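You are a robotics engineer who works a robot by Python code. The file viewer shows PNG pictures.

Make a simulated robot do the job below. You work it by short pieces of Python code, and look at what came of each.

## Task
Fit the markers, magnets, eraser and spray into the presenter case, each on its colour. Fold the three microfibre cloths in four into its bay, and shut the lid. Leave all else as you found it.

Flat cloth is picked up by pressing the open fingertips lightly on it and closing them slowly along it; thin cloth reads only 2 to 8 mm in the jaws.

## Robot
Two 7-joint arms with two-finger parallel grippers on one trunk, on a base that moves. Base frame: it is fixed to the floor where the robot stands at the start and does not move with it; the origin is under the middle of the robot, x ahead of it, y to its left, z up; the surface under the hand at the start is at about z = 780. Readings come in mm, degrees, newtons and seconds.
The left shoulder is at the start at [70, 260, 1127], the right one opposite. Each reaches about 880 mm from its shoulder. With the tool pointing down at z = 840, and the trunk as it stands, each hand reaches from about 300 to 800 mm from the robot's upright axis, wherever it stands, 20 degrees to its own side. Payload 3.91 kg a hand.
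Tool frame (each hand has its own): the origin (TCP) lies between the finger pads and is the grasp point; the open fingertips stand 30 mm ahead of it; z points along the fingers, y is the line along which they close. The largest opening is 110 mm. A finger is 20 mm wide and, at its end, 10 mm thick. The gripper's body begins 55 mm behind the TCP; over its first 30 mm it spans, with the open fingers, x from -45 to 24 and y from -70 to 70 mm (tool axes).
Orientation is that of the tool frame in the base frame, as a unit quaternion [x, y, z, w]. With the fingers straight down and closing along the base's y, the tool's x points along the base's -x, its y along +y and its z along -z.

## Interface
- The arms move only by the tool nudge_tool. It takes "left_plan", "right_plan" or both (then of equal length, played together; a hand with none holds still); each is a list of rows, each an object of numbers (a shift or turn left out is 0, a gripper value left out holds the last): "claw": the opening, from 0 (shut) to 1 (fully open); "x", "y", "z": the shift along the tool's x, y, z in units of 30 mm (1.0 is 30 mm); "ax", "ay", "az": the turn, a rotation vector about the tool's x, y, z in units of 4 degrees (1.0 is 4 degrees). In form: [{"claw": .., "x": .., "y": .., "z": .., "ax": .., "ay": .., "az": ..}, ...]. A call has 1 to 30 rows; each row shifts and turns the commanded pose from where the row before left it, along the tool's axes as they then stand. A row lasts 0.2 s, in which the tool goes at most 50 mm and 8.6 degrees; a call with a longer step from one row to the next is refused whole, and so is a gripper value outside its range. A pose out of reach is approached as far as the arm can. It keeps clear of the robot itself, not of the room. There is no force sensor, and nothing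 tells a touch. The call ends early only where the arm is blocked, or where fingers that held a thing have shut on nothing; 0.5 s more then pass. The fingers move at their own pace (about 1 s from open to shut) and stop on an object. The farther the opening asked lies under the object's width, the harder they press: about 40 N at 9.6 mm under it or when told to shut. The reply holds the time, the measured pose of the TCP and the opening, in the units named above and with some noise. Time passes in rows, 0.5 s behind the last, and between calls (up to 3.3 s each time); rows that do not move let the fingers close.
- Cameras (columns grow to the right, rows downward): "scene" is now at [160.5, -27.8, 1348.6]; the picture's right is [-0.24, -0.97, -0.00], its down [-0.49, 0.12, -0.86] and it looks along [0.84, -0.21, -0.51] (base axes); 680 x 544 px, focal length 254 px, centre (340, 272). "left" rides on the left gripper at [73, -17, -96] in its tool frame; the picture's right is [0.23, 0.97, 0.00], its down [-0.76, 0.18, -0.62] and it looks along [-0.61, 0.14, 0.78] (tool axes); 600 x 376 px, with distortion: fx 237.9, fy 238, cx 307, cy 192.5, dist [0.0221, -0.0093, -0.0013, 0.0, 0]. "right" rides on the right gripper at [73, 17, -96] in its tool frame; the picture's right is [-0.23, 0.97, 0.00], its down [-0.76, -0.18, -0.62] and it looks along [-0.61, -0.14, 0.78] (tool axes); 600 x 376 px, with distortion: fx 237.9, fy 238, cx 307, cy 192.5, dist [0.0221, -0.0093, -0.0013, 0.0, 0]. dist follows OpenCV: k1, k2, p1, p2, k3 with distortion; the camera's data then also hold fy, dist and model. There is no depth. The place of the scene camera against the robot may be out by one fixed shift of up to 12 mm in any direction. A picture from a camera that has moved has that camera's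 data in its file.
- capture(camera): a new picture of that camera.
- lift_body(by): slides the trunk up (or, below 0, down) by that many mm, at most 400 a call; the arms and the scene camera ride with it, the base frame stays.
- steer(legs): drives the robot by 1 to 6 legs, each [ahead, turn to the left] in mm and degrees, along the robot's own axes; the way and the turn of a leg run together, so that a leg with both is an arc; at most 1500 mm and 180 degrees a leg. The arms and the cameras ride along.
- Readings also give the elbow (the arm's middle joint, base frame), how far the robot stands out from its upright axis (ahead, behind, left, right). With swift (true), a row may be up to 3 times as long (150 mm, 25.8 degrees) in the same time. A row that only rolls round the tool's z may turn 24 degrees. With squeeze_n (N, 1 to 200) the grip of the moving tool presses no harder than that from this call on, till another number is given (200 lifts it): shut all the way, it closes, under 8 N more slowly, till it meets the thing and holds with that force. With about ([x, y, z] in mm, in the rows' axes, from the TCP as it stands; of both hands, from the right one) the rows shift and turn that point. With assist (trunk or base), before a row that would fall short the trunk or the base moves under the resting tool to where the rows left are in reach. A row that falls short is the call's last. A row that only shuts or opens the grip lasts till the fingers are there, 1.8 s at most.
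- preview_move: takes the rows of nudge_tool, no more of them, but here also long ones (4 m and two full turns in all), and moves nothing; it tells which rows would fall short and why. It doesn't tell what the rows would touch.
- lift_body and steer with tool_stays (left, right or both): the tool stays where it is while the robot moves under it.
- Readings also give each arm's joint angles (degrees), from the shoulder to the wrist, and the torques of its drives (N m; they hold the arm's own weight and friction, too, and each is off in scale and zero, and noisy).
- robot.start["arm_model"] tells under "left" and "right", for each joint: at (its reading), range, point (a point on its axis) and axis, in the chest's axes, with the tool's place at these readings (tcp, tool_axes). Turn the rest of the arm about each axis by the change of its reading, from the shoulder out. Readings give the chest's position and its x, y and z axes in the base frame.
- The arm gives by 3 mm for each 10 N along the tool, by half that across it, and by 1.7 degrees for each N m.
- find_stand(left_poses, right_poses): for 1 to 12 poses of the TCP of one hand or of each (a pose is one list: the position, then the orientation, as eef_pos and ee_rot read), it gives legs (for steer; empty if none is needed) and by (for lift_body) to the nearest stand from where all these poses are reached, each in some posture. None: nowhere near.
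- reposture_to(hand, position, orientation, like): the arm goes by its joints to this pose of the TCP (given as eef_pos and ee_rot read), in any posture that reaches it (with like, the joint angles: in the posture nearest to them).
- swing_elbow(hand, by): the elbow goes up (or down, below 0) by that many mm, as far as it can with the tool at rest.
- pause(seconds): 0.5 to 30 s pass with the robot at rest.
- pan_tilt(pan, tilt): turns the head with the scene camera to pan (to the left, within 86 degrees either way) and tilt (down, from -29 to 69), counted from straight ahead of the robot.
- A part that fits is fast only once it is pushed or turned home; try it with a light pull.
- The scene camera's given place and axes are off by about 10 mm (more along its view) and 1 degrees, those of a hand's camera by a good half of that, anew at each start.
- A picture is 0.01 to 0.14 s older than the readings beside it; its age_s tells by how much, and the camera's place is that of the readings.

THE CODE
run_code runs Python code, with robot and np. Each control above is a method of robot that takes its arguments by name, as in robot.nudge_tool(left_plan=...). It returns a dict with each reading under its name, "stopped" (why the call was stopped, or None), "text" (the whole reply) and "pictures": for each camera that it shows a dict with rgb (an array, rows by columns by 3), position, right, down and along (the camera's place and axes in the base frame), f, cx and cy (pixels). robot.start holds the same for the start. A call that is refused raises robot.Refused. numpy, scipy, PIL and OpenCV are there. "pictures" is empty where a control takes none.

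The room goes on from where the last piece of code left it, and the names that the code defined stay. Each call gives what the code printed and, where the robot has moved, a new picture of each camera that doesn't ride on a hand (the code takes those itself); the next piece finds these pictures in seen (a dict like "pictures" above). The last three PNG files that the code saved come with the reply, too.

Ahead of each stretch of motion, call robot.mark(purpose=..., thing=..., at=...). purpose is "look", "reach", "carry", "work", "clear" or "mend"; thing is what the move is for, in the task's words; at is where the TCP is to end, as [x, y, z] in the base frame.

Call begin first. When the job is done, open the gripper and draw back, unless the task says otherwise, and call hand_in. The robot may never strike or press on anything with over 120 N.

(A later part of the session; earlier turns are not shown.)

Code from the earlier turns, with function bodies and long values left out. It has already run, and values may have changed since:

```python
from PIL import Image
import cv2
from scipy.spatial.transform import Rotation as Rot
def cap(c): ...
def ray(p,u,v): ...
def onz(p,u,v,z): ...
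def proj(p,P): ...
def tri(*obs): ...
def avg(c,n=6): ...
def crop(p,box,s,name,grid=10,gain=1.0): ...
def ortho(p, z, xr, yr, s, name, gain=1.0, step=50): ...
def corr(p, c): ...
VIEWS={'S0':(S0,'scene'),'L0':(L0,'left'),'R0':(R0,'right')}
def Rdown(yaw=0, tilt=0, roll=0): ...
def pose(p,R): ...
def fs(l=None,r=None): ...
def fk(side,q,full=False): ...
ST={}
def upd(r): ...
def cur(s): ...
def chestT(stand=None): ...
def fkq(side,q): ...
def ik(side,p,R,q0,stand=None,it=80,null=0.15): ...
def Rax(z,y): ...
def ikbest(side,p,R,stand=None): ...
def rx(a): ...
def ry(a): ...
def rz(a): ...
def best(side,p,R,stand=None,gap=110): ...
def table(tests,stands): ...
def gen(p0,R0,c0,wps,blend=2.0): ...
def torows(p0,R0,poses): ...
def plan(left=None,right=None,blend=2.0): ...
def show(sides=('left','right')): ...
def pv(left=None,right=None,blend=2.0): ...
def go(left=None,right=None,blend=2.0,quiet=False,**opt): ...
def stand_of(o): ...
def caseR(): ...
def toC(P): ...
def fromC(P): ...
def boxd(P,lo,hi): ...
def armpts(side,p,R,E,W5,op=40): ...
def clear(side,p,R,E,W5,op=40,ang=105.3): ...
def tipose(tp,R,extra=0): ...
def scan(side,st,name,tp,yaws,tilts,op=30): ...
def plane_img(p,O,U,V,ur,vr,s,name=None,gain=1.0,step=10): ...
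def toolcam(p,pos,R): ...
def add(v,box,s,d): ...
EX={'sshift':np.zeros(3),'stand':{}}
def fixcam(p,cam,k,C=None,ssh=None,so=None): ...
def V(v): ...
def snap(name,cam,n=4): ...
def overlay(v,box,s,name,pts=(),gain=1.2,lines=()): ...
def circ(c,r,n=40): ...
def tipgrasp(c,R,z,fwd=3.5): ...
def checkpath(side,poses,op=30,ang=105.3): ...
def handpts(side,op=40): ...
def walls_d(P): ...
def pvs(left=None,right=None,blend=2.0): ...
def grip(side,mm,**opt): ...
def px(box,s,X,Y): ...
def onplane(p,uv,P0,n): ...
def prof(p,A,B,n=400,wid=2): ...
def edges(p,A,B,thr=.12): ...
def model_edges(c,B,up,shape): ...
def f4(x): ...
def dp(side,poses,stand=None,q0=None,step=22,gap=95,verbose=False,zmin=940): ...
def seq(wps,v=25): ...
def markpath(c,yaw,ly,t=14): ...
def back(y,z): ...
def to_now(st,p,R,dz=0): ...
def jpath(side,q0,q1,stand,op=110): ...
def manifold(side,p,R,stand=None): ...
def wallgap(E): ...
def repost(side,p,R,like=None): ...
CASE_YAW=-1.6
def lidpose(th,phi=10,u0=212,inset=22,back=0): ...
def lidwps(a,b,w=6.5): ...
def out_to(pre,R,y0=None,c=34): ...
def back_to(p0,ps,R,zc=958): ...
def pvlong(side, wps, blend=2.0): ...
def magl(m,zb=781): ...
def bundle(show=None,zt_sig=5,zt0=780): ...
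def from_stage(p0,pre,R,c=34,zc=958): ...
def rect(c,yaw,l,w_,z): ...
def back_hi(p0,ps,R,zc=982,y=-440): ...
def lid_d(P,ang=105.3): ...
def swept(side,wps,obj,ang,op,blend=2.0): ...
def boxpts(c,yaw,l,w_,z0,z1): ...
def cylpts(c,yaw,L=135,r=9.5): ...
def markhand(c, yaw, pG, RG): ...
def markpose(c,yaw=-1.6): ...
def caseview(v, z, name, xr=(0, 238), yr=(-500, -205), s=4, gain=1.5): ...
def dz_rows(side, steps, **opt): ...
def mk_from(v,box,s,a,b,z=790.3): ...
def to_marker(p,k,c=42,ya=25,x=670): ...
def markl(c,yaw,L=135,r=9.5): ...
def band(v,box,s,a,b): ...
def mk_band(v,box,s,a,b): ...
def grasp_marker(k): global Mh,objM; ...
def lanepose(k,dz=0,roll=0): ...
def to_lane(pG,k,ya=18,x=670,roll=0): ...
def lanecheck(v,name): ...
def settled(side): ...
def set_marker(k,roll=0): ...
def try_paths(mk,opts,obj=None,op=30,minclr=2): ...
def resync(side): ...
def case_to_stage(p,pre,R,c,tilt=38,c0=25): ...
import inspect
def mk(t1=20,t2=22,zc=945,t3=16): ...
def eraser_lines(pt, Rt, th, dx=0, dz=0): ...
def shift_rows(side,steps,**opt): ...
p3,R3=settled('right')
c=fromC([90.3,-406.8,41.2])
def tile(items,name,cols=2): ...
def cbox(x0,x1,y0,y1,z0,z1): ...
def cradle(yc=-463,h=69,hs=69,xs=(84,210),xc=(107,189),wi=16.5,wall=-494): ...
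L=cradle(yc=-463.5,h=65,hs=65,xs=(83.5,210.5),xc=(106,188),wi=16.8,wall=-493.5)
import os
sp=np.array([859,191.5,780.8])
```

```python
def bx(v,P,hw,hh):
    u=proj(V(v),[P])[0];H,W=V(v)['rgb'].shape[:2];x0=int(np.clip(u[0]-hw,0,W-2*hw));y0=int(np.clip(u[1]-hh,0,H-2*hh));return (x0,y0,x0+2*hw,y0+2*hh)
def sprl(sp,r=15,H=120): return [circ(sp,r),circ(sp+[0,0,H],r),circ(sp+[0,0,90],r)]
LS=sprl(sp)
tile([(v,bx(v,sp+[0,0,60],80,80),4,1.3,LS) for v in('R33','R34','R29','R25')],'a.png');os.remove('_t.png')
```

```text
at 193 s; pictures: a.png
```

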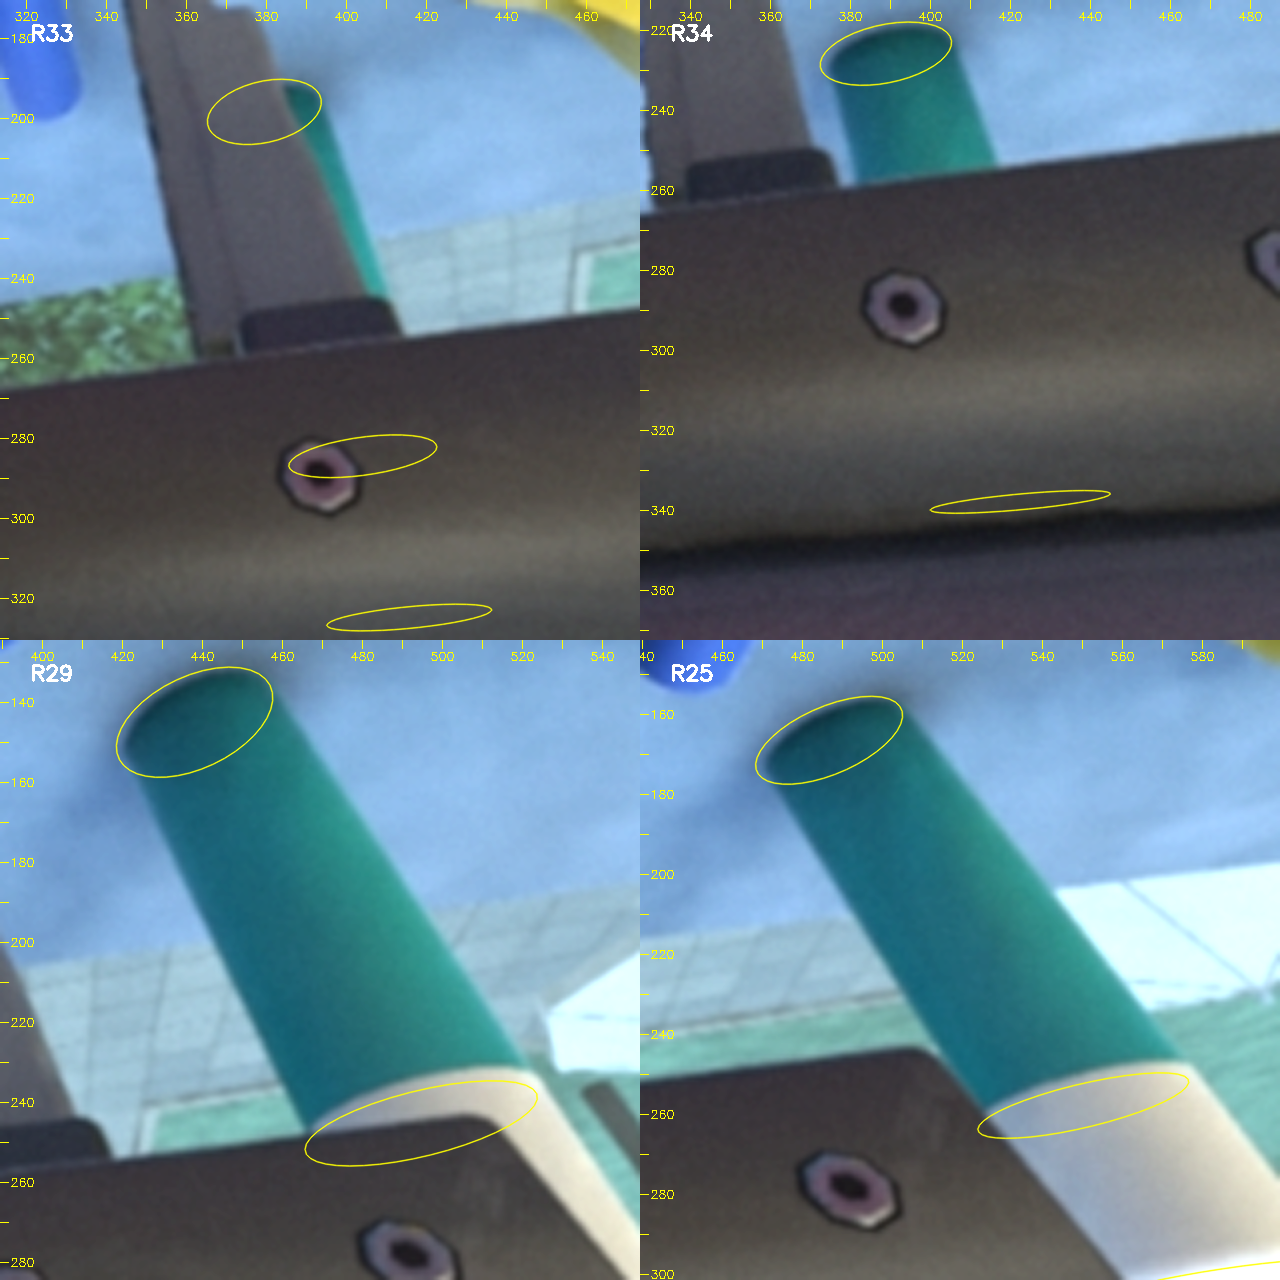

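```python
sp=np.array([859.8,192.5,780.8]);FL=Rot.from_euler('z',180,degrees=True)
def spray_grasp(psi,al,h=60,beyond=9):
    R=Rdown(psi,al)*FL;z=R.as_matrix()[:,2];return sp+[0,0,h]+(beyond-30)*z,R
for al in(58,65,72,80,88):
    o=[]
    for psi in(0,15,30,45,60,75):
        p,R=spray_grasp(psi,al);b=best('right',p,R)
        o.append('-'.ljust(40) if b is None else (f'{b[2]:.0f} '+str(b[0].round().astype(int).tolist()).replace(' ','')).ljust(40))
    print(al,' '.join(o))
CR=fromC([146.5,-463.2,63.2])
def cradle_pose(t,roll=-9,beyond=9):
    R=Rdown(CASE_YAW,t,roll);z=R.as_matrix()[:,2];return CR+(beyond-30)*z,R
for t in(0,10,18,25,32):
    p,R=cradle_pose(t);b=best('right',p,R);print(t,p.round(),None if b is None else (b[0].round(),b[1].round(),round(b[2])))
```

```text
58 2 [41,-21,-115,22,7,-52,-69]             14 [41,-9,-108,39,21,-44,-93]            21 [39,-2,-98,46,20,-28,-111]            25 [39,2,-91,47,11,-12,-121]             26 [42,3,-89,41,0,5,-127]                18 [47,-4,-104,20,0,30,-121]            
65 -                                        10 [41,-13,-123,30,25,-44,-81]           18 [36,-5,-99,38,30,-20,-113]            23 [36,0,-88,41,18,-3,-125]              24 [39,1,-86,35,5,14,-131]               -                                       
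72 -                                        3 [38,-20,-144,15,18,-46,-57]            12 [38,-11,-132,22,35,-28,-81]           19 [30,-4,-74,32,19,11,-137]             18 [36,-5,-72,21,3,29,-143]              -                                       
80 -                                        -                                        -                                        -                                        -                                        -                                       
88 -                                        -                                        -                                        -                                        -                                        -                                       
0 [ 655. -514.  864.] (array([  50.,   69., -102.,   79.,  -41.,  -13.,  108.]), array([ 517., -514., 1312.]), 43)
10 [ 651. -514.  864.] (array([ 34.,  73., -87.,  85., -29., -21., 101.]), array([ 473., -531., 1311.]), 55)
18 [ 648. -514.  863.] (array([ -9.,  69., -33.,  88., -27., -27.,  83.]), array([ 396., -533., 1271.]), 56)
25 [ 646. -514.  862.] (array([ -9.,  72., -44.,  89.,  -9., -26.,  82.]), array([ 396., -539., 1286.]), 55)
32 [ 643. -514.  861.] (array([ 15.,  75., -86.,  89.,  13., -25.,  88.]), array([ 431., -540., 1303.]), 55)
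at 193 s; pictures: none, as the robot has not moved
```

```python
def Rr(psi,al,rz,roll=0): return Rdown(psi,al,roll)*Rot.from_euler('z',rz,degrees=True)
PSI,AL=48,62
pg,Rsg=spray_grasp(PSI,AL,60,8);zs=Rsg.as_matrix()[:,2];print(pg)
resync('right');p0,R0=cur('right')
def mk(x1=590,zt=990,a1=30,a2=45,ps1=15,ps2=32):
    return [dict(p=p0+[-4,0,55],v=30),
            dict(p=(x1-10,-400,zt-15),R=Rr(4,22,-22),w=8.3),
            dict(p=(x1,-230,zt),R=Rr(ps1,a1,-72),w=8.3),
            dict(p=(x1+50,-40,zt-15),R=Rr(ps2,a2,-128),c=62,w=8.3),
            dict(p=pg-85*zs+[0,0,4],R=Rr(PSI,AL,-179.9),w=8.3)],[dict(p=pg,R=Rsg,v=24)]
for o in [dict(),dict(x1=630),dict(x1=630,zt=960),dict(x1=630,a1=38,a2=52,ps1=22,ps2=40)]:
    w,fin=mk(**o);g=gen(p0,R0,51,w+fin)
    m,Q,E_=dp('right',[(p0,R0)]+[(a,b) for a,b,_ in g],q0=np.array(ST['right_joint angles']))
    print(o,pvlong('right',w+fin),swept('right',w+fin,None,105.3,60),round(m),Q if m<0 else Q[-1].round())
```

```text
[846.80224032 178.06452543 851.12837438]
{} 35 every row is in reach [43.6, 39.1] 6 [  37.    2.  -86.   45.   12.   -4. -127.]
{'x1': 630} 35 every row is in reach [37.4, 39.3] 10 [  37.    2.  -86.   45.   12.   -4. -127.]
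{'x1': 630, 'zt': 960} 35 every row is in reach [35.0, 25.4] 16 [  37.    2.  -86.   45.   12.   -4. -127.]
{'x1': 630, 'a1': 38, 'a2': 52, 'ps1': 22, 'ps2': 40} 35 every row is in reach [33.5, 35.6] 12 [  37.    2.  -86.   45.   12.   -4. -127.]
at 193 s; pictures: scene
```

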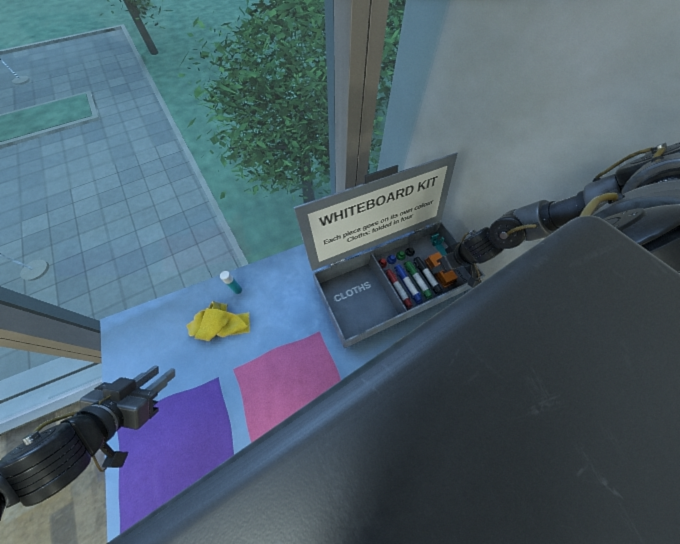

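```python
w,fin=mk(x1=630,zt=965,a1=32,a2=47)
for x in w[1:]: x['w']=8.55
print(len(gen(p0,R0,51,w)),pvlong('right',w),swept('right',w,None,105.3,60))
if len(gen(p0,R0,51,w))>30:
    w[0]['v']=44
    print(len(gen(p0,R0,51,w)))
robot.mark(purpose='reach',thing='spray',at=[float(v) for v in pg])
t=pvs(right=w);print(t)
if 'every row' in t:
    go(right=w)
    snap('R50','right');overlay('R50',(150,20,470,300),3.5,'a.png',gain=1.2,lines=sprl(sp))
```

```text
31 31 every row is in reach [35.0, 27.4]
30
30 every row is in reach
right rows 30 miss [-2.6, 1.1, -1.6] 0.16
right p [794.0, 123.4, 893.4] z [0.59, 0.656, -0.471] y [0.743, -0.669, 0.001] open 61.9 
   q [39.6, 18.7, -97.6, 76.4, 19.4, -20.8, -124.4] el [598.0, -254.0, 1137.0] 
   tq [19.35, -0.83, 5.39, 3.54, 1.33, 0.44, 0.03]
t 199.5 base [259.4, 58.4, 6.1] chest [260.2, 63.3, 1423.5] stopped None
at 199 s; pictures: scene, a.png
```

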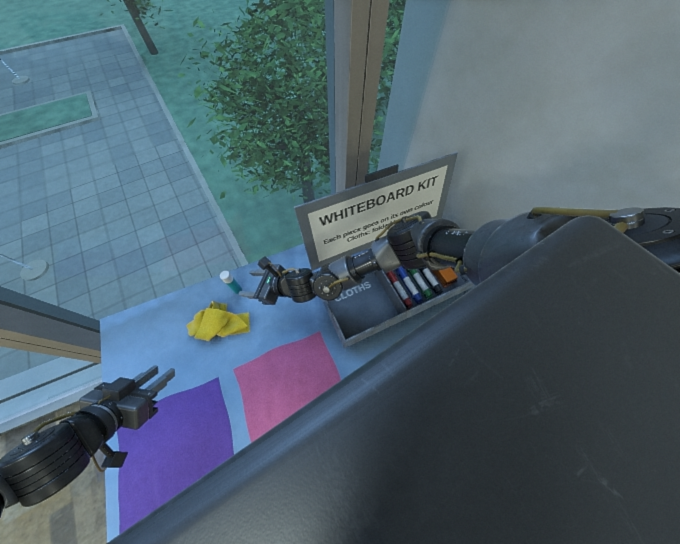

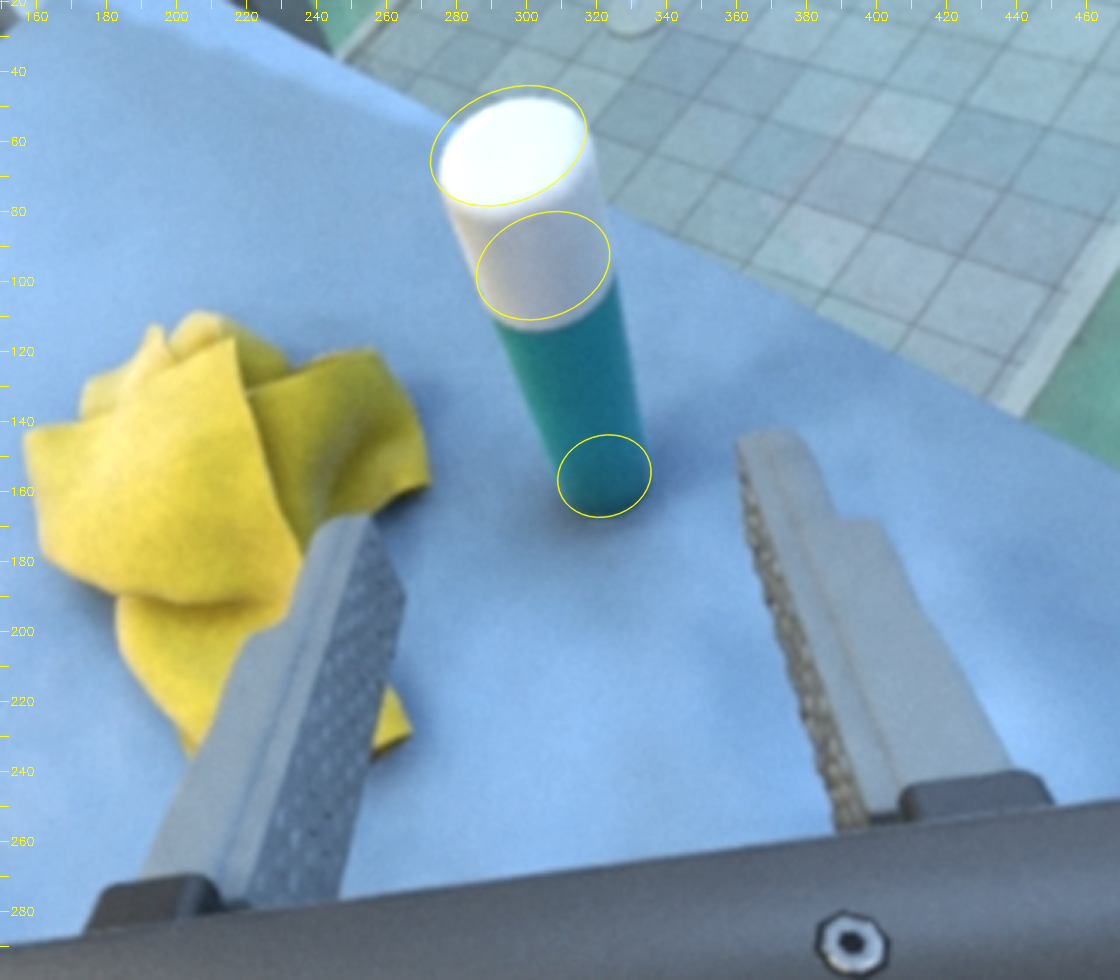

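```python
sp=np.array([860.0,192.3,780.8]);pg,Rsg=spray_grasp(PSI,AL,60,8)
resync('right');w=[dict(p=pg-25*zs,R=Rsg,v=34),dict(p=pg,v=16)];print(pvs(right=w))
go(right=w);grip('right',0,squeeze_n=30)
snap('R51','right');overlay('R51',(150,0,470,300),3.5,'a.png',gain=1.2,lines=sprl(sp))
p0,R0=settled('right');print(p0-pg)
```

```text
6 every row is in reach
right rows 6 miss [-1.3, 0.9, -0.5] 0.09
right p [845.7, 178.8, 850.6] z [0.59, 0.657, -0.47] y [0.744, -0.668, -0.001] open 61.9 
   q [39.7, 2.4, -95.4, 44.7, 15.3, -6.1, -119.0] el [595.0, -147.0, 1130.0] 
   tq [21.79, -7.22, 3.33, 2.29, 1.6, 0.45, -0.01]
t 201.2 base [259.4, 58.4, 6.1] chest [260.1, 63.6, 1423.5] stopped None
grip {'right': 28.7} None
[ 0.19083593  0.50097905 -0.63630651]
at 203 s; pictures: scene, a.png
```

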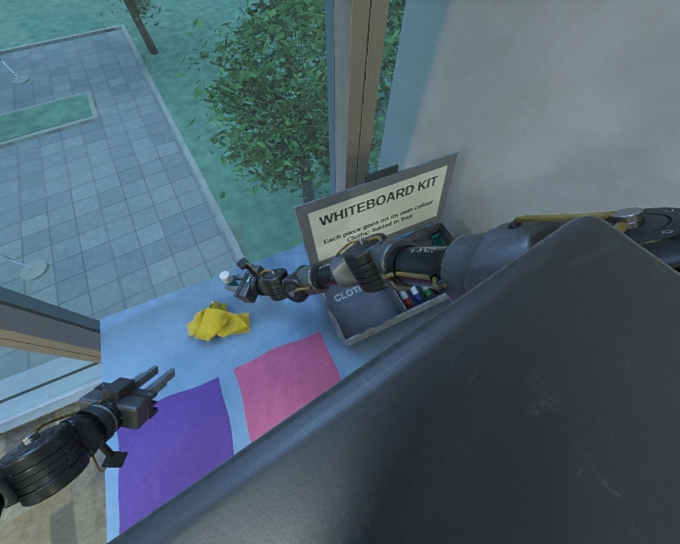

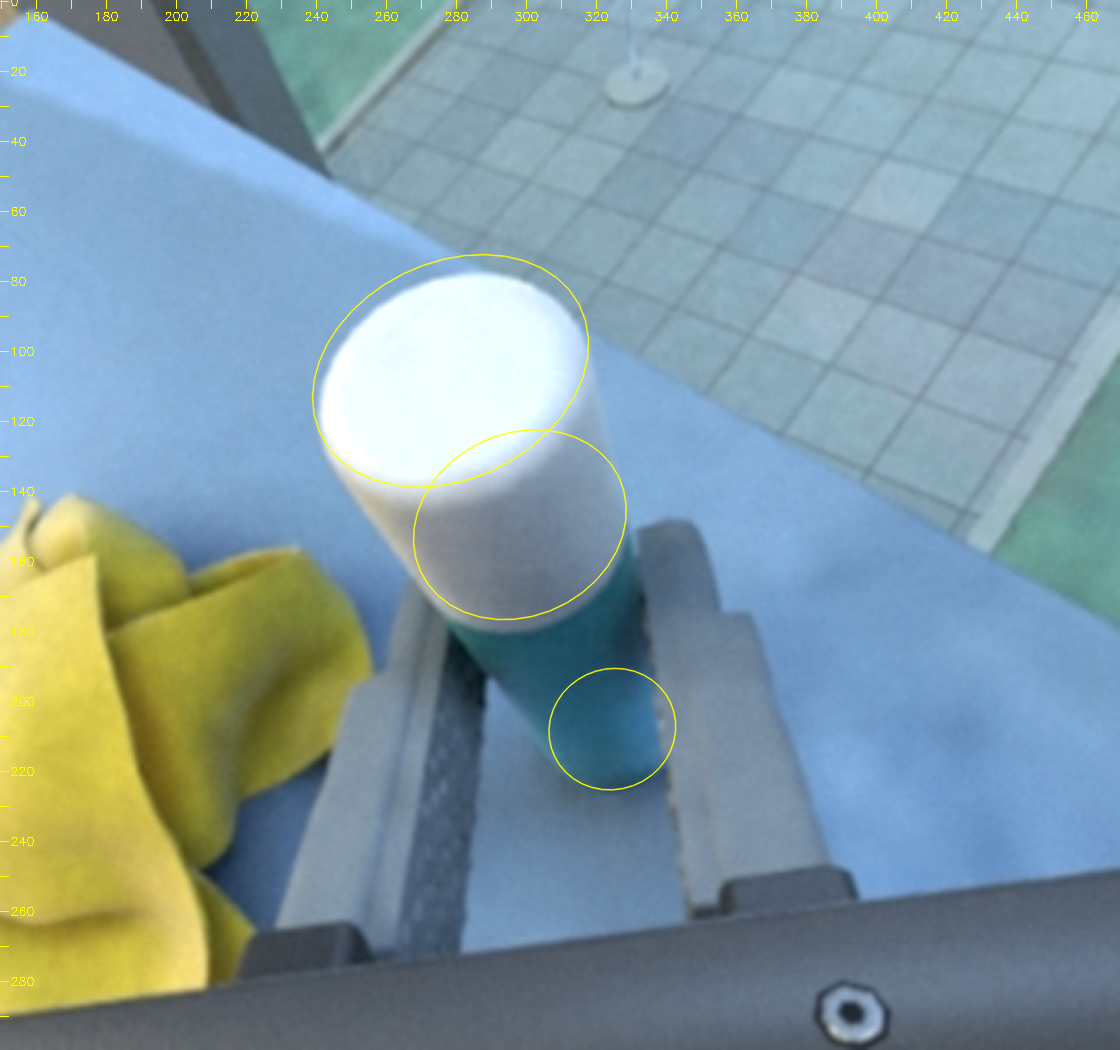

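```python
resync('right');p0,R0=cur('right')
off=R0.inv().apply(sp+[0,0,59.5]-p0);off[1]=0;axs=R0.inv().apply([0,0,1]);axs[1]=0;axs/=np.linalg.norm(axs);print(off,axs)
obj=R0.inv().apply(np.concatenate([circ(sp+[0,0,h],15,12) for h in(0,30,60,90,119)])-p0)
TT=np.degrees(np.arctan2(-axs[2],axs[0]));print(TT)
Rp=Rdown(CASE_YAW,TT,-11);print(caseR().inv().apply(Rp.apply(axs)))
pp=CR-Rp.apply(off);pre=pp+[0,5,28];print(pp)
def mk(x1=610,zt=990,a1=32,a2=47,ps1=15,ps2=32,w_=8.55):
    return [dict(p=p0+[-12,-13,36],v=30),
            dict(p=p0+[-70,-78,85],R=Rr(44,58,-168),w=w_),
            dict(p=(x1+45,-40,zt-10),R=Rr(ps2,a2,-128),w=w_),
            dict(p=(x1,-230,zt),R=Rr(ps1,a1,-72),w=w_),
            dict(p=(x1+15,-430,zt-25),R=Rr(2,28,-18,-6),w=w_),
            dict(p=pre+[-2,6,26],R=Rp,w=w_),dict(p=pre,v=30)],[dict(p=pp+[0,0,16],v=10),dict(p=pp,v=10)]
for o in [dict(),dict(x1=630,zt=975),dict(x1=620,zt=975),dict(x1=620,zt=965)]:
    w,fin=mk(**o);g=gen(p0,R0,0,w)
    m,Q,E_=dp('right',[(p0,R0)]+[(a,b) for a,b,_ in g],q0=np.array(ST['right_joint angles']))
    print(o,pvlong('right',w),swept('right',w,obj,105.3,30),swept('right',w+fin,obj,105.3,30),round(m),Q if m<0 else Q[-1].round())
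```

```text
[-0.05708798  0.         21.49409499] [ 0.88169477  0.         -0.47182023]
28.15251690275461
[-1.00000000e+00 -6.38892587e-20  6.77994916e-17]
[ 644.42269224 -513.01583883  861.77660324]
{} 31 every row is in reach [48.7, 11.4, 35.4, 23.1] [48.7, 6.4, 35.3, 18.0] 8 [-30.  44.  17.  95. -32. -37.  49.]
{'x1': 630, 'zt': 975} 31 every row is in reach [44.2, 11.4, 35.4, 23.1] [44.2, 6.4, 35.3, 18.0] 13 [-27.  36.  25.  94. -38. -40.  41.]
{'x1': 620, 'zt': 975} 31 every row is in reach [46.0, 11.4, 35.4, 23.1] [46.0, 6.4, 35.3, 18.0] 12 [-31.  49.  11.  95. -28. -35.  54.]
{'x1': 620, 'zt': 965} 31 every row is in reach [45.5, 11.4, 35.4, 23.1] [45.5, 6.4, 35.3, 18.0] 13 [-26.  35.  27.  94. -40. -41.  39.]
at 203 s; pictures: scene
```

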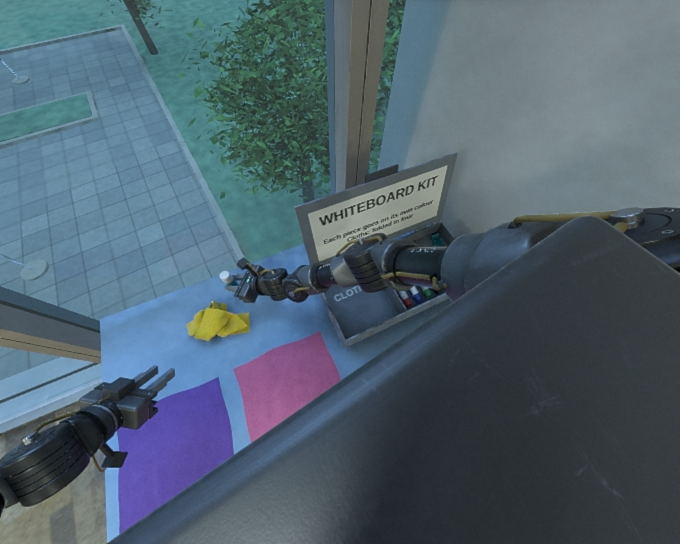

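```python
w,fin=mk(x1=625,zt=975);w[0]['v']=44;w[-1]['v']=40
t=pvs(right=w);print(t)
robot.mark(purpose='carry',thing='spray',at=[float(v) for v in pp])
assert 'every row' in t
go(right=w)
snap('R52','right');p1,R1=settled('right');c1=p1+R1.apply(off);print(toC(c1),caseR().inv().apply(R1.apply(axs)),ST['right_opening'])
def spl(p,R,H=119):
    t=np.linspace(0,2*np.pi,40);a=axs;b=np.array([0,1.,0]);c=np.cross(a,b)
    return [R.apply(off+a*h+15*np.outer(np.cos(t),b)+15*np.outer(np.sin(t),c))+p for h in(-H/2,87.5-H/2,H/2)]
L=cradle(yc=-463.2,h=64.5,hs=64.5,xs=(83,210),xc=(106,188),wi=16.5,wall=-493.5)
overlay('R52',(200,0,420,270),4,'a.png',gain=1.5,lines=spl(p1,R1)+L)
crop(V('R52'),(200,0,420,270),4,'b.png',gain=1.5)
```

```text
30 every row is in reach
right rows 30 miss [-2.5, -0.1, -0.7] 0.27
right p [641.9, -508.1, 889.1] z [0.469, -0.183, -0.864] y [0.032, 0.981, -0.191] open 28.7 
   q [19.2, 79.4, -85.6, 96.6, 4.4, -30.6, 89.7] el [432.0, -548.0, 1330.0] 
   tq [7.14, 25.58, 4.14, 0.43, 0.93, -0.2, -0.02]
t 209.1 base [259.4, 58.4, 6.1] chest [260.2, 63.1, 1423.7] stopped None
[ 144.41908023 -458.72312889   90.49729609] [-0.99998899  0.00423522 -0.00202138] 28.7
at 209 s; pictures: scene, a.png, b.png
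```

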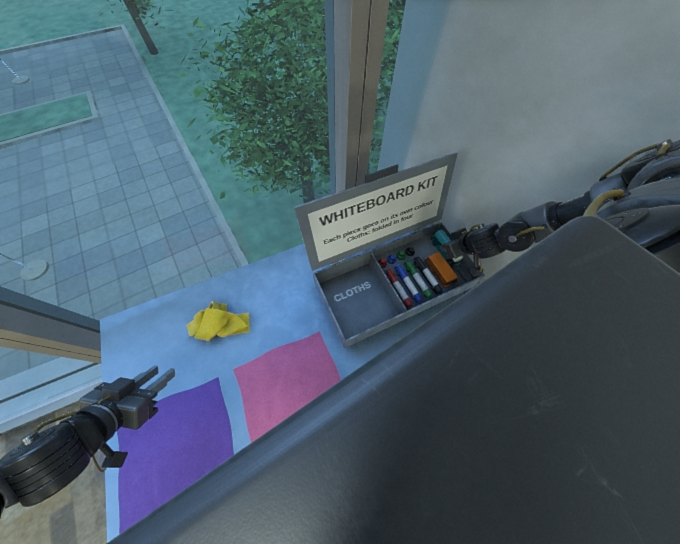

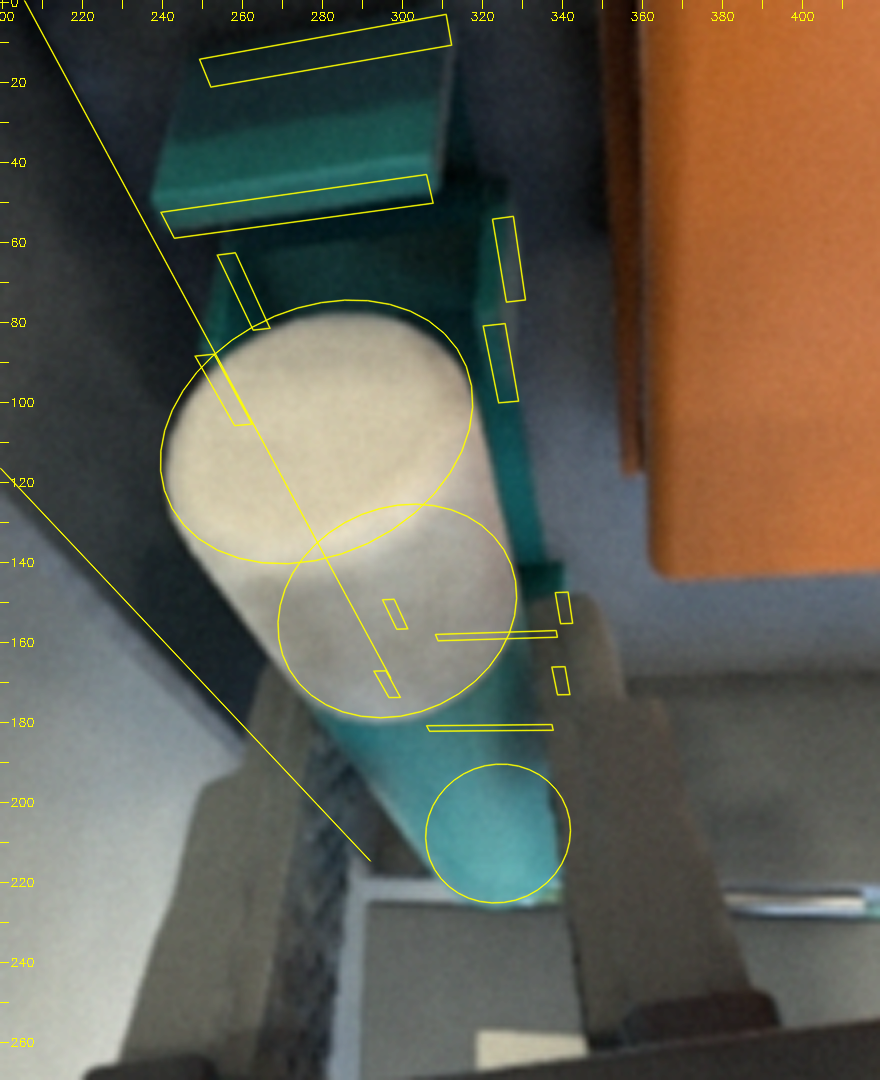

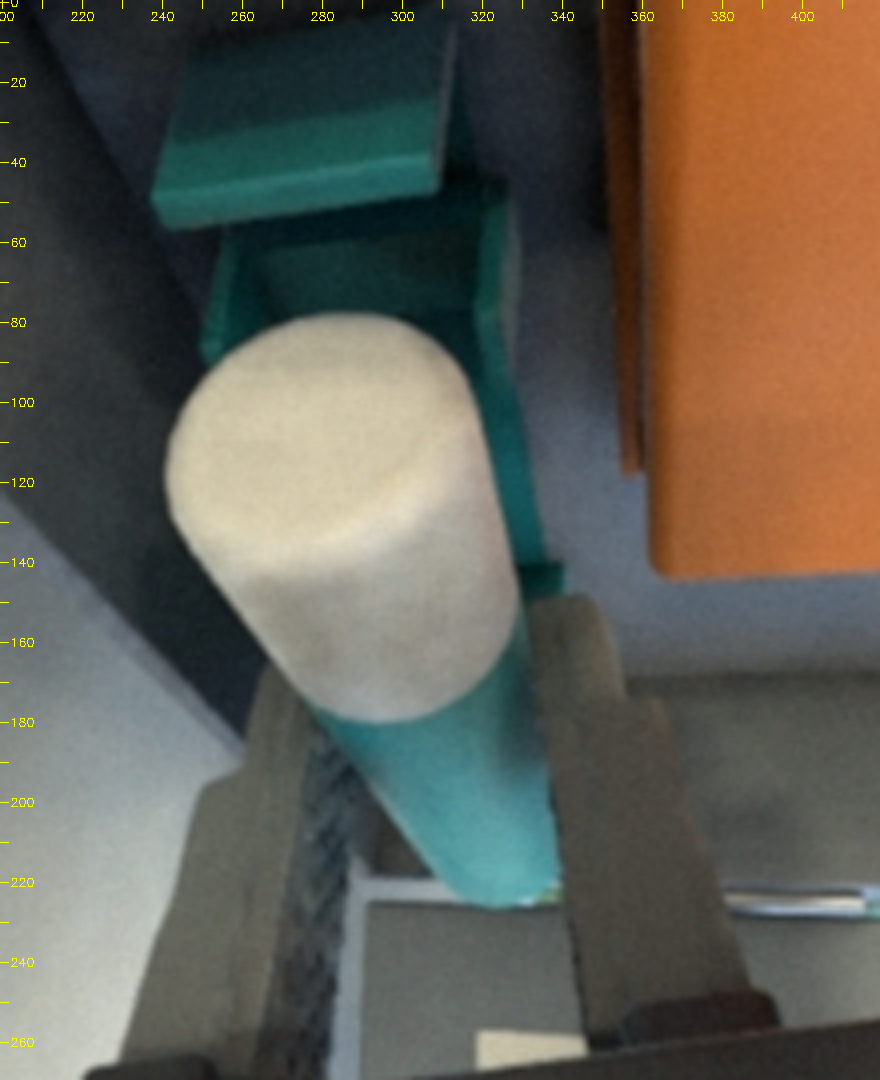

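```python
CR=fromC([146.3,-463.4,63.2]);resync('right');pp=CR-Rp.apply(off)+[0,0,-1.5]
go(right=[dict(p=pp+[0,0,20],R=Rp,v=8),dict(p=pp+[0,0,8],v=7),dict(p=pp,v=5)])
snap('R53','right');p2,R2=settled('right');print(toC(p2+R2.apply(off)),caseR().inv().apply(R2.apply(axs)))
crop(V('R53'),(200,20,420,270),4,'a.png',gain=1.5)
```

```text
right rows 7 miss [-0.3, 0.7, 0.5] 0.21
right p [643.9, -512.5, 860.8] z [0.467, -0.185, -0.865] y [0.03, 0.981, -0.193] open 28.7 
   q [18.0, 75.5, -85.7, 90.4, 5.8, -28.3, 89.2] el [437.0, -540.0, 1306.0] 
   tq [6.43, 24.37, 3.33, 0.46, 0.92, 0.02, 0.02]
t 210.6 base [259.4, 58.4, 6.1] chest [260.0, 63.2, 1423.8] stopped None
[ 146.52693118 -463.01691783   62.24899856] [-0.99999475  0.0029927  -0.00124388]
at 211 s; pictures: scene, a.png
```

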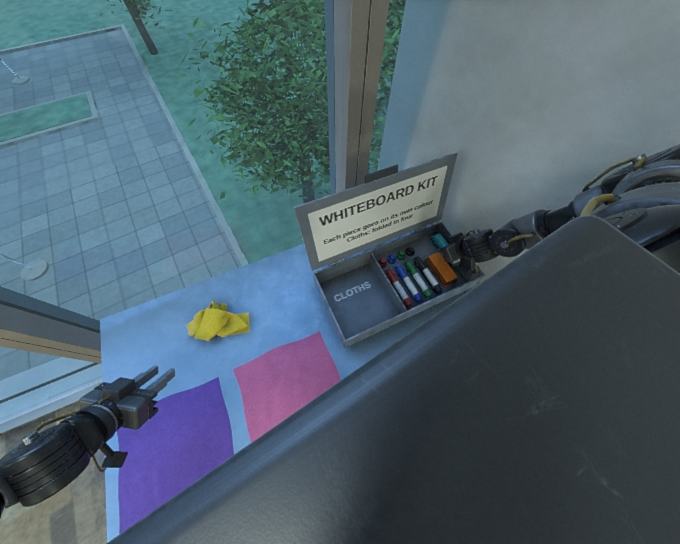

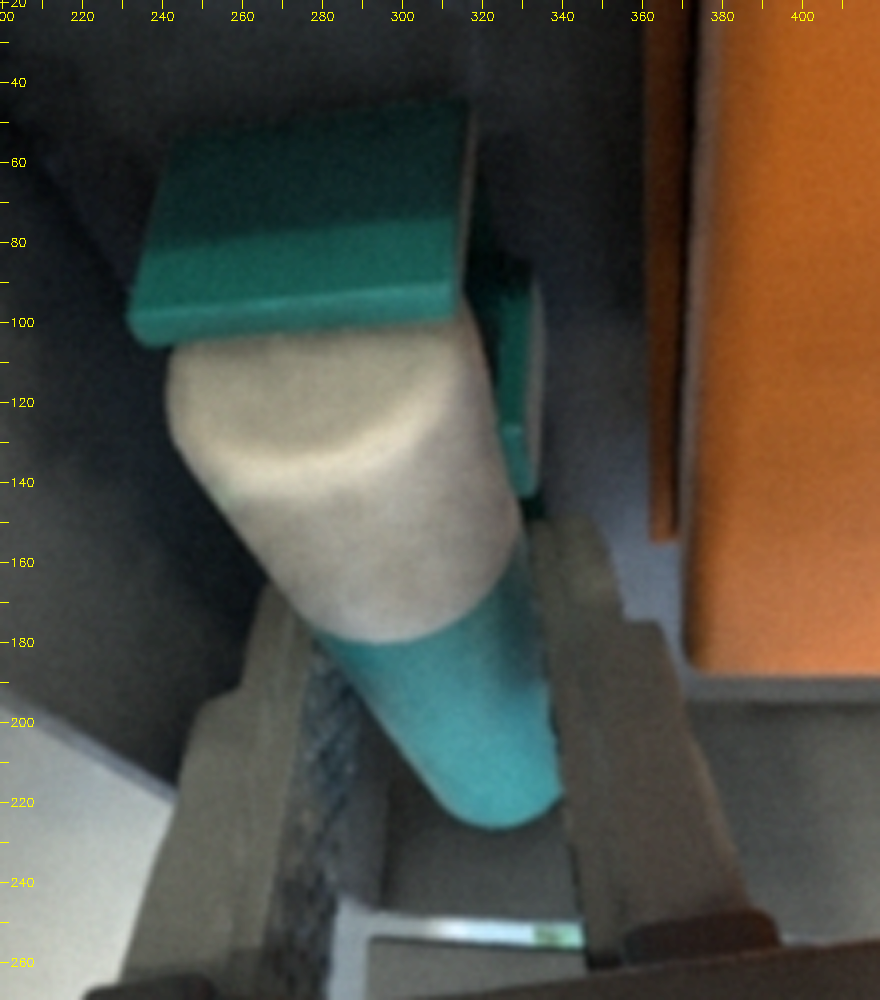

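```python
robot.mark(purpose='clear',thing='spray',at=[float(v) for v in p2+[-20,12,70]])
grip('right',34.5)
snap('R54','right');crop(V('R54'),(200,20,420,270),3,'a.png',gain=1.5)
snap('S11','scene');ortho(V('S11'),783,(280,940),(-80,660),1.5,'b.png')
snap('L17','left');Image.fromarray(VIEWS['L17'][0]['rgb']).resize((1200,752)).save('c.png')
```

```text
grip {'right': 34.7} None
at 212 s; pictures: scene, a.png, b.png, c.png
```

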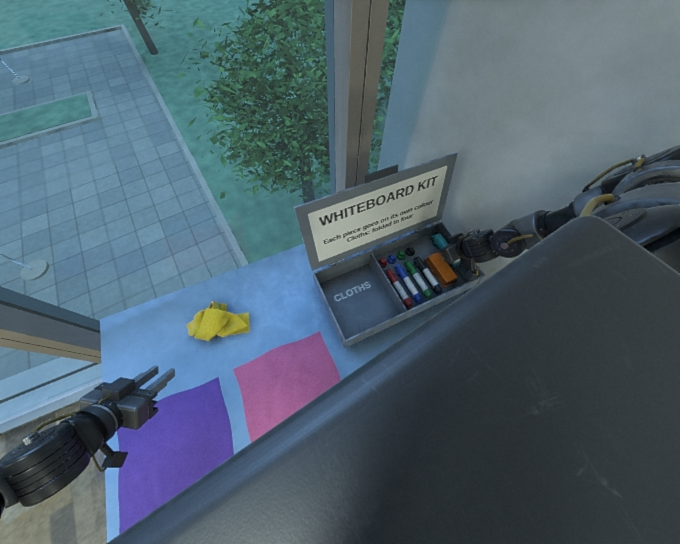

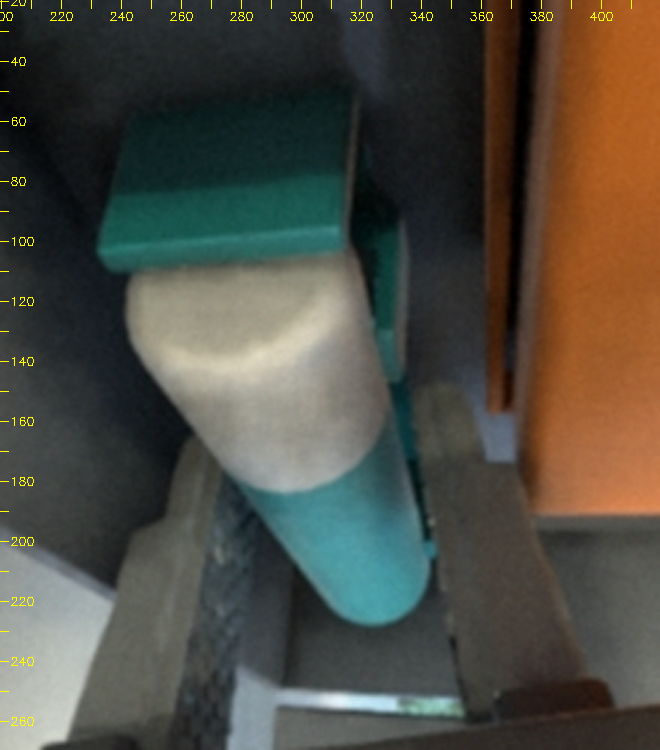

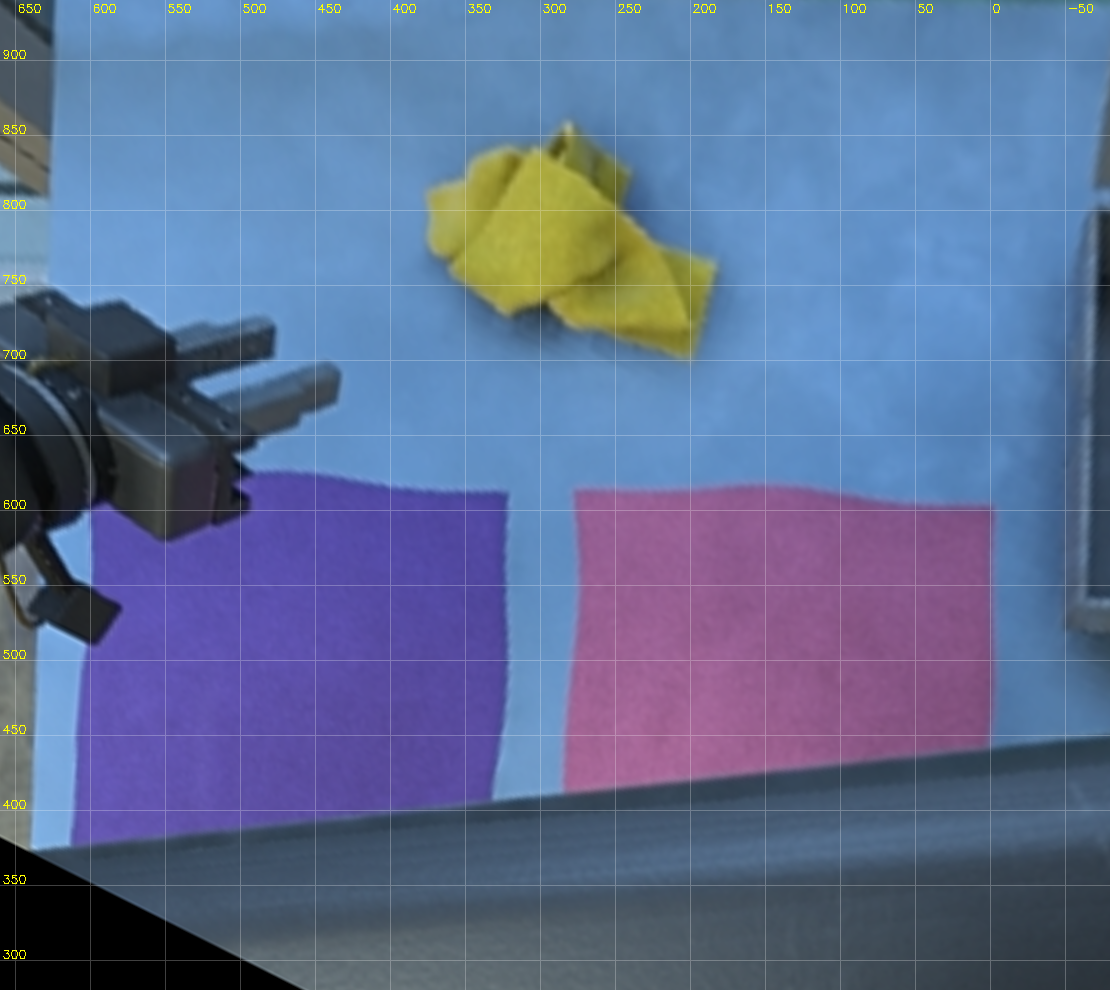

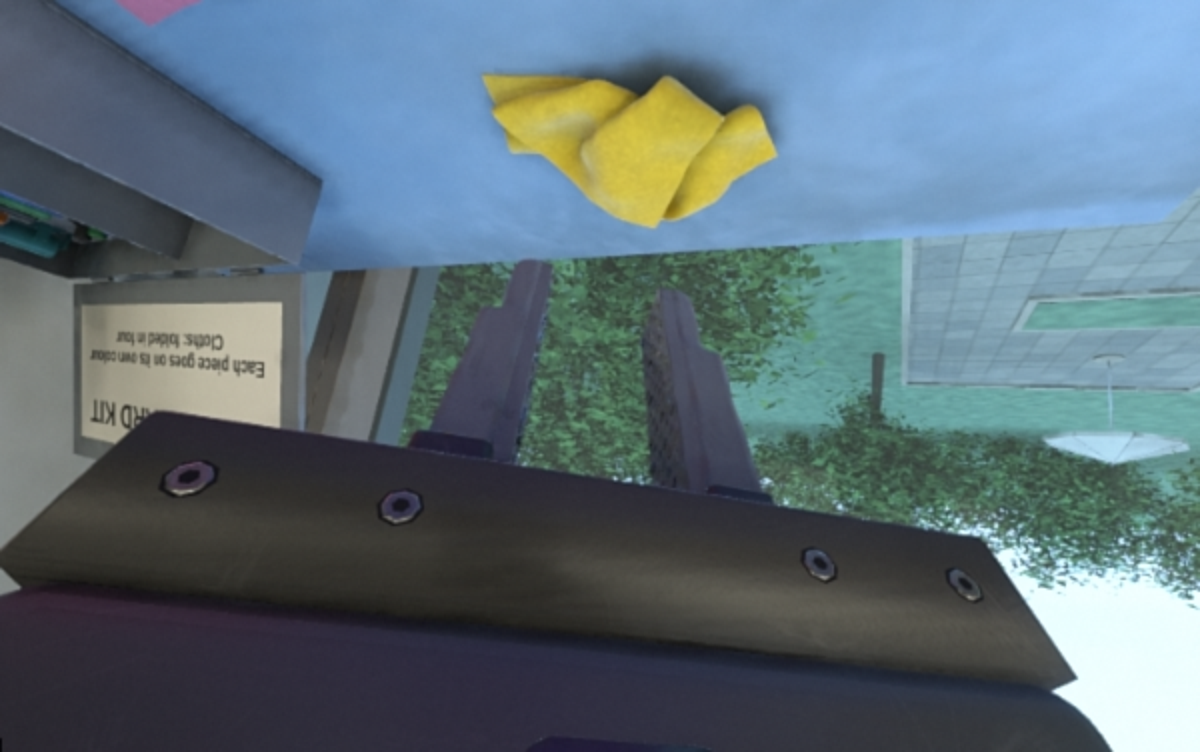

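```python
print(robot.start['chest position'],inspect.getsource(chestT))
def table2(tests,stands,gap=60):
    print(' '*14+' '.join(f'{s[0]},{s[1]},{s[2]},{s[3]}'.rjust(17) for s in stands))
    for s,n,p,R in tests:
        o=[]
        for st in stands:
            Q,E_,W,mg=manifold(s,p,R,st);ok=(E_[:,2]>900)&(Q[:,1]<88) if len(Q) else []
            if not np.any(ok): o.append('-'.rjust(17));continue
            k=np.argmax(np.where(ok,mg,-1));o.append(f'{mg[k]:.0f} e{Q[k,3]:.0f} w{Q[k,6]:.0f}'.rjust(17))
        print((s[0]+' '+n).ljust(14)+' '.join(o))
T_=[]
for nm,yl,yr in(('pk',250,30),('pu',580,355)):
    for z in(811,985):
        T_+=[('left',f'{nm} {z}',(470,yl,z),Rdown(-90,0)),('right',f'{nm} {z}',(470,yr,z),Rdown(90,0))]
T_+=[('right','pu t20',(470,355,811),Rdown(90,20)),('right','pu t20 hi',(470,355,985),Rdown(90,20))]
T_+=[('right','mid',(470,140,811),Rdown(0,0)),('right','mid hi',(470,140,1060),Rdown(30,15)),
     ('right','bay hi',(690,-160,1060),Rdown(90,0)),('right','bay far',(690,-160,960),Rdown(90,0)),('right','bay near',(570,-160,835),Rdown(90,0)),
     ('right','bay far -90',(690,-160,960),Rdown(-90,0)),('right','bay far 0',(640,-220,960),Rdown(0,0)),
     ('right','yel',(710,200,815),Rdown(20,10)),('left','yel',(830,310,840),Rdown(0,20))]
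table2(T_,[(0,140,0,1180),(0,140,0,1300),(60,140,0,1300),(60,140,0,1400),(120,140,0,1350),(60,160,25,1300),(60,160,-15,1300)])
```

```text
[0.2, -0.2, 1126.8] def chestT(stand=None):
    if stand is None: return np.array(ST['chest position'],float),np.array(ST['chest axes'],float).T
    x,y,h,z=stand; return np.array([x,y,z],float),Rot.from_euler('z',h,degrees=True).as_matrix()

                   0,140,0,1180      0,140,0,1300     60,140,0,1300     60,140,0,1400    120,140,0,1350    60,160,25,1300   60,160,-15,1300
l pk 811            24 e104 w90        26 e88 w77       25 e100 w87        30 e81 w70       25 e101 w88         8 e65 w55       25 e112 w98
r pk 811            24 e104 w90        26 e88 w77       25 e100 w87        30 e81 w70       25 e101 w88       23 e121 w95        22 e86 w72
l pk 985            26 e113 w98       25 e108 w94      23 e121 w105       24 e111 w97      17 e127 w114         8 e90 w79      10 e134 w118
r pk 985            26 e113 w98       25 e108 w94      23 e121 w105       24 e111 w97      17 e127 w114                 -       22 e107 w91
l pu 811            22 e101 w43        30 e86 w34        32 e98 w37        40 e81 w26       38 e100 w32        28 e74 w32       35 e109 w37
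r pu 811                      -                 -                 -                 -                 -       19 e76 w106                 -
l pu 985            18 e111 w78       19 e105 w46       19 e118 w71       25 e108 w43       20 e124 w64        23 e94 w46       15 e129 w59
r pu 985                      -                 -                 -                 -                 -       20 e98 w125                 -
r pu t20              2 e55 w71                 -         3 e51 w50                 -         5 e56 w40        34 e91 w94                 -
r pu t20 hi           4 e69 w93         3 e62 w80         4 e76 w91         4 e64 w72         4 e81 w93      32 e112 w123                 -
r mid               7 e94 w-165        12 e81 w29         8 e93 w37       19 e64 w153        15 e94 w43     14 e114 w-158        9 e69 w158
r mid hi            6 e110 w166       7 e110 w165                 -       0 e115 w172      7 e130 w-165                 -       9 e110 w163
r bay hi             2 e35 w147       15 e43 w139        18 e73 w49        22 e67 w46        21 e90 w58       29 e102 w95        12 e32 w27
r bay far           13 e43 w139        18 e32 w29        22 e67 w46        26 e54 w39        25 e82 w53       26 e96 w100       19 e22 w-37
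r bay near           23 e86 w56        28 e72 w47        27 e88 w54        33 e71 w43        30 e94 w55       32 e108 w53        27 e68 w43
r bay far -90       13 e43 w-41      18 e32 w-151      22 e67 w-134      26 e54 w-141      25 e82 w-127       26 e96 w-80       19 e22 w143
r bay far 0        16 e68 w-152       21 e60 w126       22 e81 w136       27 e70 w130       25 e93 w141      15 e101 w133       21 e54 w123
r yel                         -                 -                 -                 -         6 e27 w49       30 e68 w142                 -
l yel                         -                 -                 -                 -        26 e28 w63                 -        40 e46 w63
at 212 s; pictures: none, as the robot has not moved
```

```python
print(EX['stand'])
def Ry(a): return Rot.from_euler('y',a,degrees=True)
def Rz(a): return Rot.from_euler('z',a,degrees=True)
def tipp(t,R): return np.array(t,float)-30*R.as_matrix()[:,2]
def dp2(side,poses,stand=None,q0=None):
    return dp(side,poses,stand,q0,gap=40,zmin=900)
def foldseq(side,x,y,d,xs,lean=20,tl=8):
    R=Rdown(-90 if side=='left' else 90,tl);R2=Ry(d*lean)*R
    return [(tipp((x,y,850),R),R),(tipp((x,y,781),R),R),(tipp((x,y,850),R),R),(tipp((xs,y,925),R),R),(tipp((xs+d*150,y,790),R2),R2)]
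for st in[(60,140,0,1424),(100,140,0,1424),(130,140,0,1424),(100,140,0,1350),(130,140,0,1350),(60,140,0,1330)]:
    o=[]
    for d,xs in((1,400),(-1,560)):
        for s,y in(('left',245),('right',35)): o.append(round(dp2(s,seq(foldseq(s,465,y,d,xs)),st)[0]))
    for tl in(0,12):
        for s in('right','left'):
            R=Rdown(0,tl);b=dp2(s,seq([(tipp((480,140,850),R),R),(tipp((480,140,781),R),R)]),st)[0];o.append(round(b))
    R=Rdown(0,10);R9=Rdown(90,0)
    o.append(round(dp2('right',seq([(tipp((480,140,781),R),R),(tipp((480,120,930),R),R),(tipp((560,0,1020),R),Rdown(45,15)),(tipp((680,-160,1010),R9),R9),(tipp((695,-160,930),R9),R9),(tipp((565,-160,800),R9),R9)]),st)[0]))
    for s,p,R in(('right',(710,200,815),Rdown(20,25)),('left',(830,310,840),Rdown(0,30))):
        b=best(s,p,R,st,gap=0);o.append(None if b is None else round(b[2]))
    print(st,o)
```

```text
{0: array([ 0.30052594, -0.00032242,  0.04016775]), 1: array([0.26154042, 1.23244644, 0.03707525])}
(60, 140, 0, 1424) [5, 5, 31, 31, 14, 14, 23, 23, -1, None, None]
(100, 140, 0, 1424) [24, 24, 31, 31, 17, 17, 24, 24, -1, None, None]
(130, 140, 0, 1424) [22, 22, 30, 30, 16, 16, 23, 23, -1, 9, 21]
(100, 140, 0, 1350) [15, 15, 26, 26, 5, 5, 11, 11, -1, 14, 30]
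(130, 140, 0, 1350) [10, 10, 21, 21, 7, 7, 11, 11, -1, 18, 36]
(60, 140, 0, 1330) [19, 19, 27, 27, 3, 3, 9, 9, -1, 9, None]
at 212 s; pictures: none, as the robot has not moved
```

```python
st=(130,140,0,1424)
def mg_(s,p,R,st=st):
    Q,E_,W,mg=manifold(s,p,R,st);ok=(E_[:,2]>900)&(Q[:,1]<88) if len(Q) else []
    return int(mg[ok].max()) if np.any(ok) else -1
for nm,t in(('mid 930',(480,120,930)),('tr',(560,20,1010)),('bayfar hi',(670,-160,1010)),('bayfar',(695,-160,930)),('baynear',(565,-160,800))):
    print(nm,[(tl,rl,mg_('right',tipp(t,Rdown(0,tl,rl)),Rdown(0,tl,rl))) for tl in(0,15,30) for rl in(0,15)])
R=Rdown(0,12)
for yaw in(90,-90):
  for tl in(10,20):
    A=Ry(-tl)*Rdown(yaw,0);B=Ry(-8)*Rdown(yaw,0);C=Ry(-tl-8)*Rdown(yaw/2,0);D=Ry(-20)*Rdown(yaw/8,0)
    S=seq([(tipp((480,140,781),R),R),(tipp((485,120,930),D),D),(tipp((560,0,1010),C),C),(tipp((670,-160,1010),A),A),(tipp((695,-160,930),B),B),(tipp((565,-160,800),B),B)])
    m,Q,E_=dp2('right',S,st);print(yaw,tl,m,(Q,len(S)) if m<0 else Q[::8].round().tolist())
```

```text
mid 930 [(0, 0, 13), (0, 15, 8), (15, 0, 12), (15, 15, 23), (30, 0, 14), (30, 15, 25)]
tr [(0, 0, 3), (0, 15, 5), (15, 0, 12), (15, 15, 4), (30, 0, 12), (30, 15, 14)]
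bayfar hi [(0, 0, 24), (0, 15, 31), (15, 0, 23), (15, 15, 35), (30, 0, 29), (30, 15, 33)]
bayfar [(0, 0, 27), (0, 15, 34), (15, 0, 33), (15, 15, 43), (30, 0, 45), (30, 15, 47)]
baynear [(0, 0, 35), (0, 15, 44), (15, 0, 48), (15, 15, 54), (30, 0, 47), (30, 15, 51)]
90 10 -1 (23, 41)
90 20 10.186537086734262 [[18.0, 6.0, -66.0, 82.0, -37.0, -76.0, 102.0], [14.0, 11.0, -63.0, 115.0, -5.0, -102.0, 55.0], [14.0, 21.0, -50.0, 128.0, 10.0, -103.0, -1.0], [8.0, -2.0, 1.0, 119.0, -4.0, -104.0, -73.0], [18.0, -1.0, 13.0, 89.0, -22.0, -99.0, -81.0], [3.0, 8.0, 8.0, 87.0, -51.0, -79.0, -47.0]]
-90 10 3.347506187333437 [[64.0, -16.0, -144.0, 81.0, -44.0, -30.0, -168.0], [78.0, -12.0, -129.0, 111.0, -72.0, -40.0, -129.0], [92.0, 11.0, -127.0, 124.0, -64.0, -35.0, -116.0], [92.0, 33.0, -121.0, 110.0, -58.0, -21.0, -120.0], [77.0, 35.0, -114.0, 85.0, -52.0, -14.0, -131.0], [60.0, 38.0, -115.0, 89.0, -39.0, -29.0, -136.0]]
-90 20 10.22747736979126 [[18.0, 6.0, -66.0, 82.0, -37.0, -76.0, 102.0], [11.0, 10.0, -58.0, 115.0, -13.0, -102.0, 85.0], [7.0, 15.0, -37.0, 128.0, -5.0, -103.0, 89.0], [8.0, 3.0, -5.0, 118.0, 2.0, -104.0, 79.0], [19.0, -2.0, 15.0, 88.0, -28.0, -99.0, 103.0], [3.0, 8.0, 8.0, 87.0, -51.0, -79.0, 133.0]]
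at 212 s; pictures: none, as the robot has not moved
```

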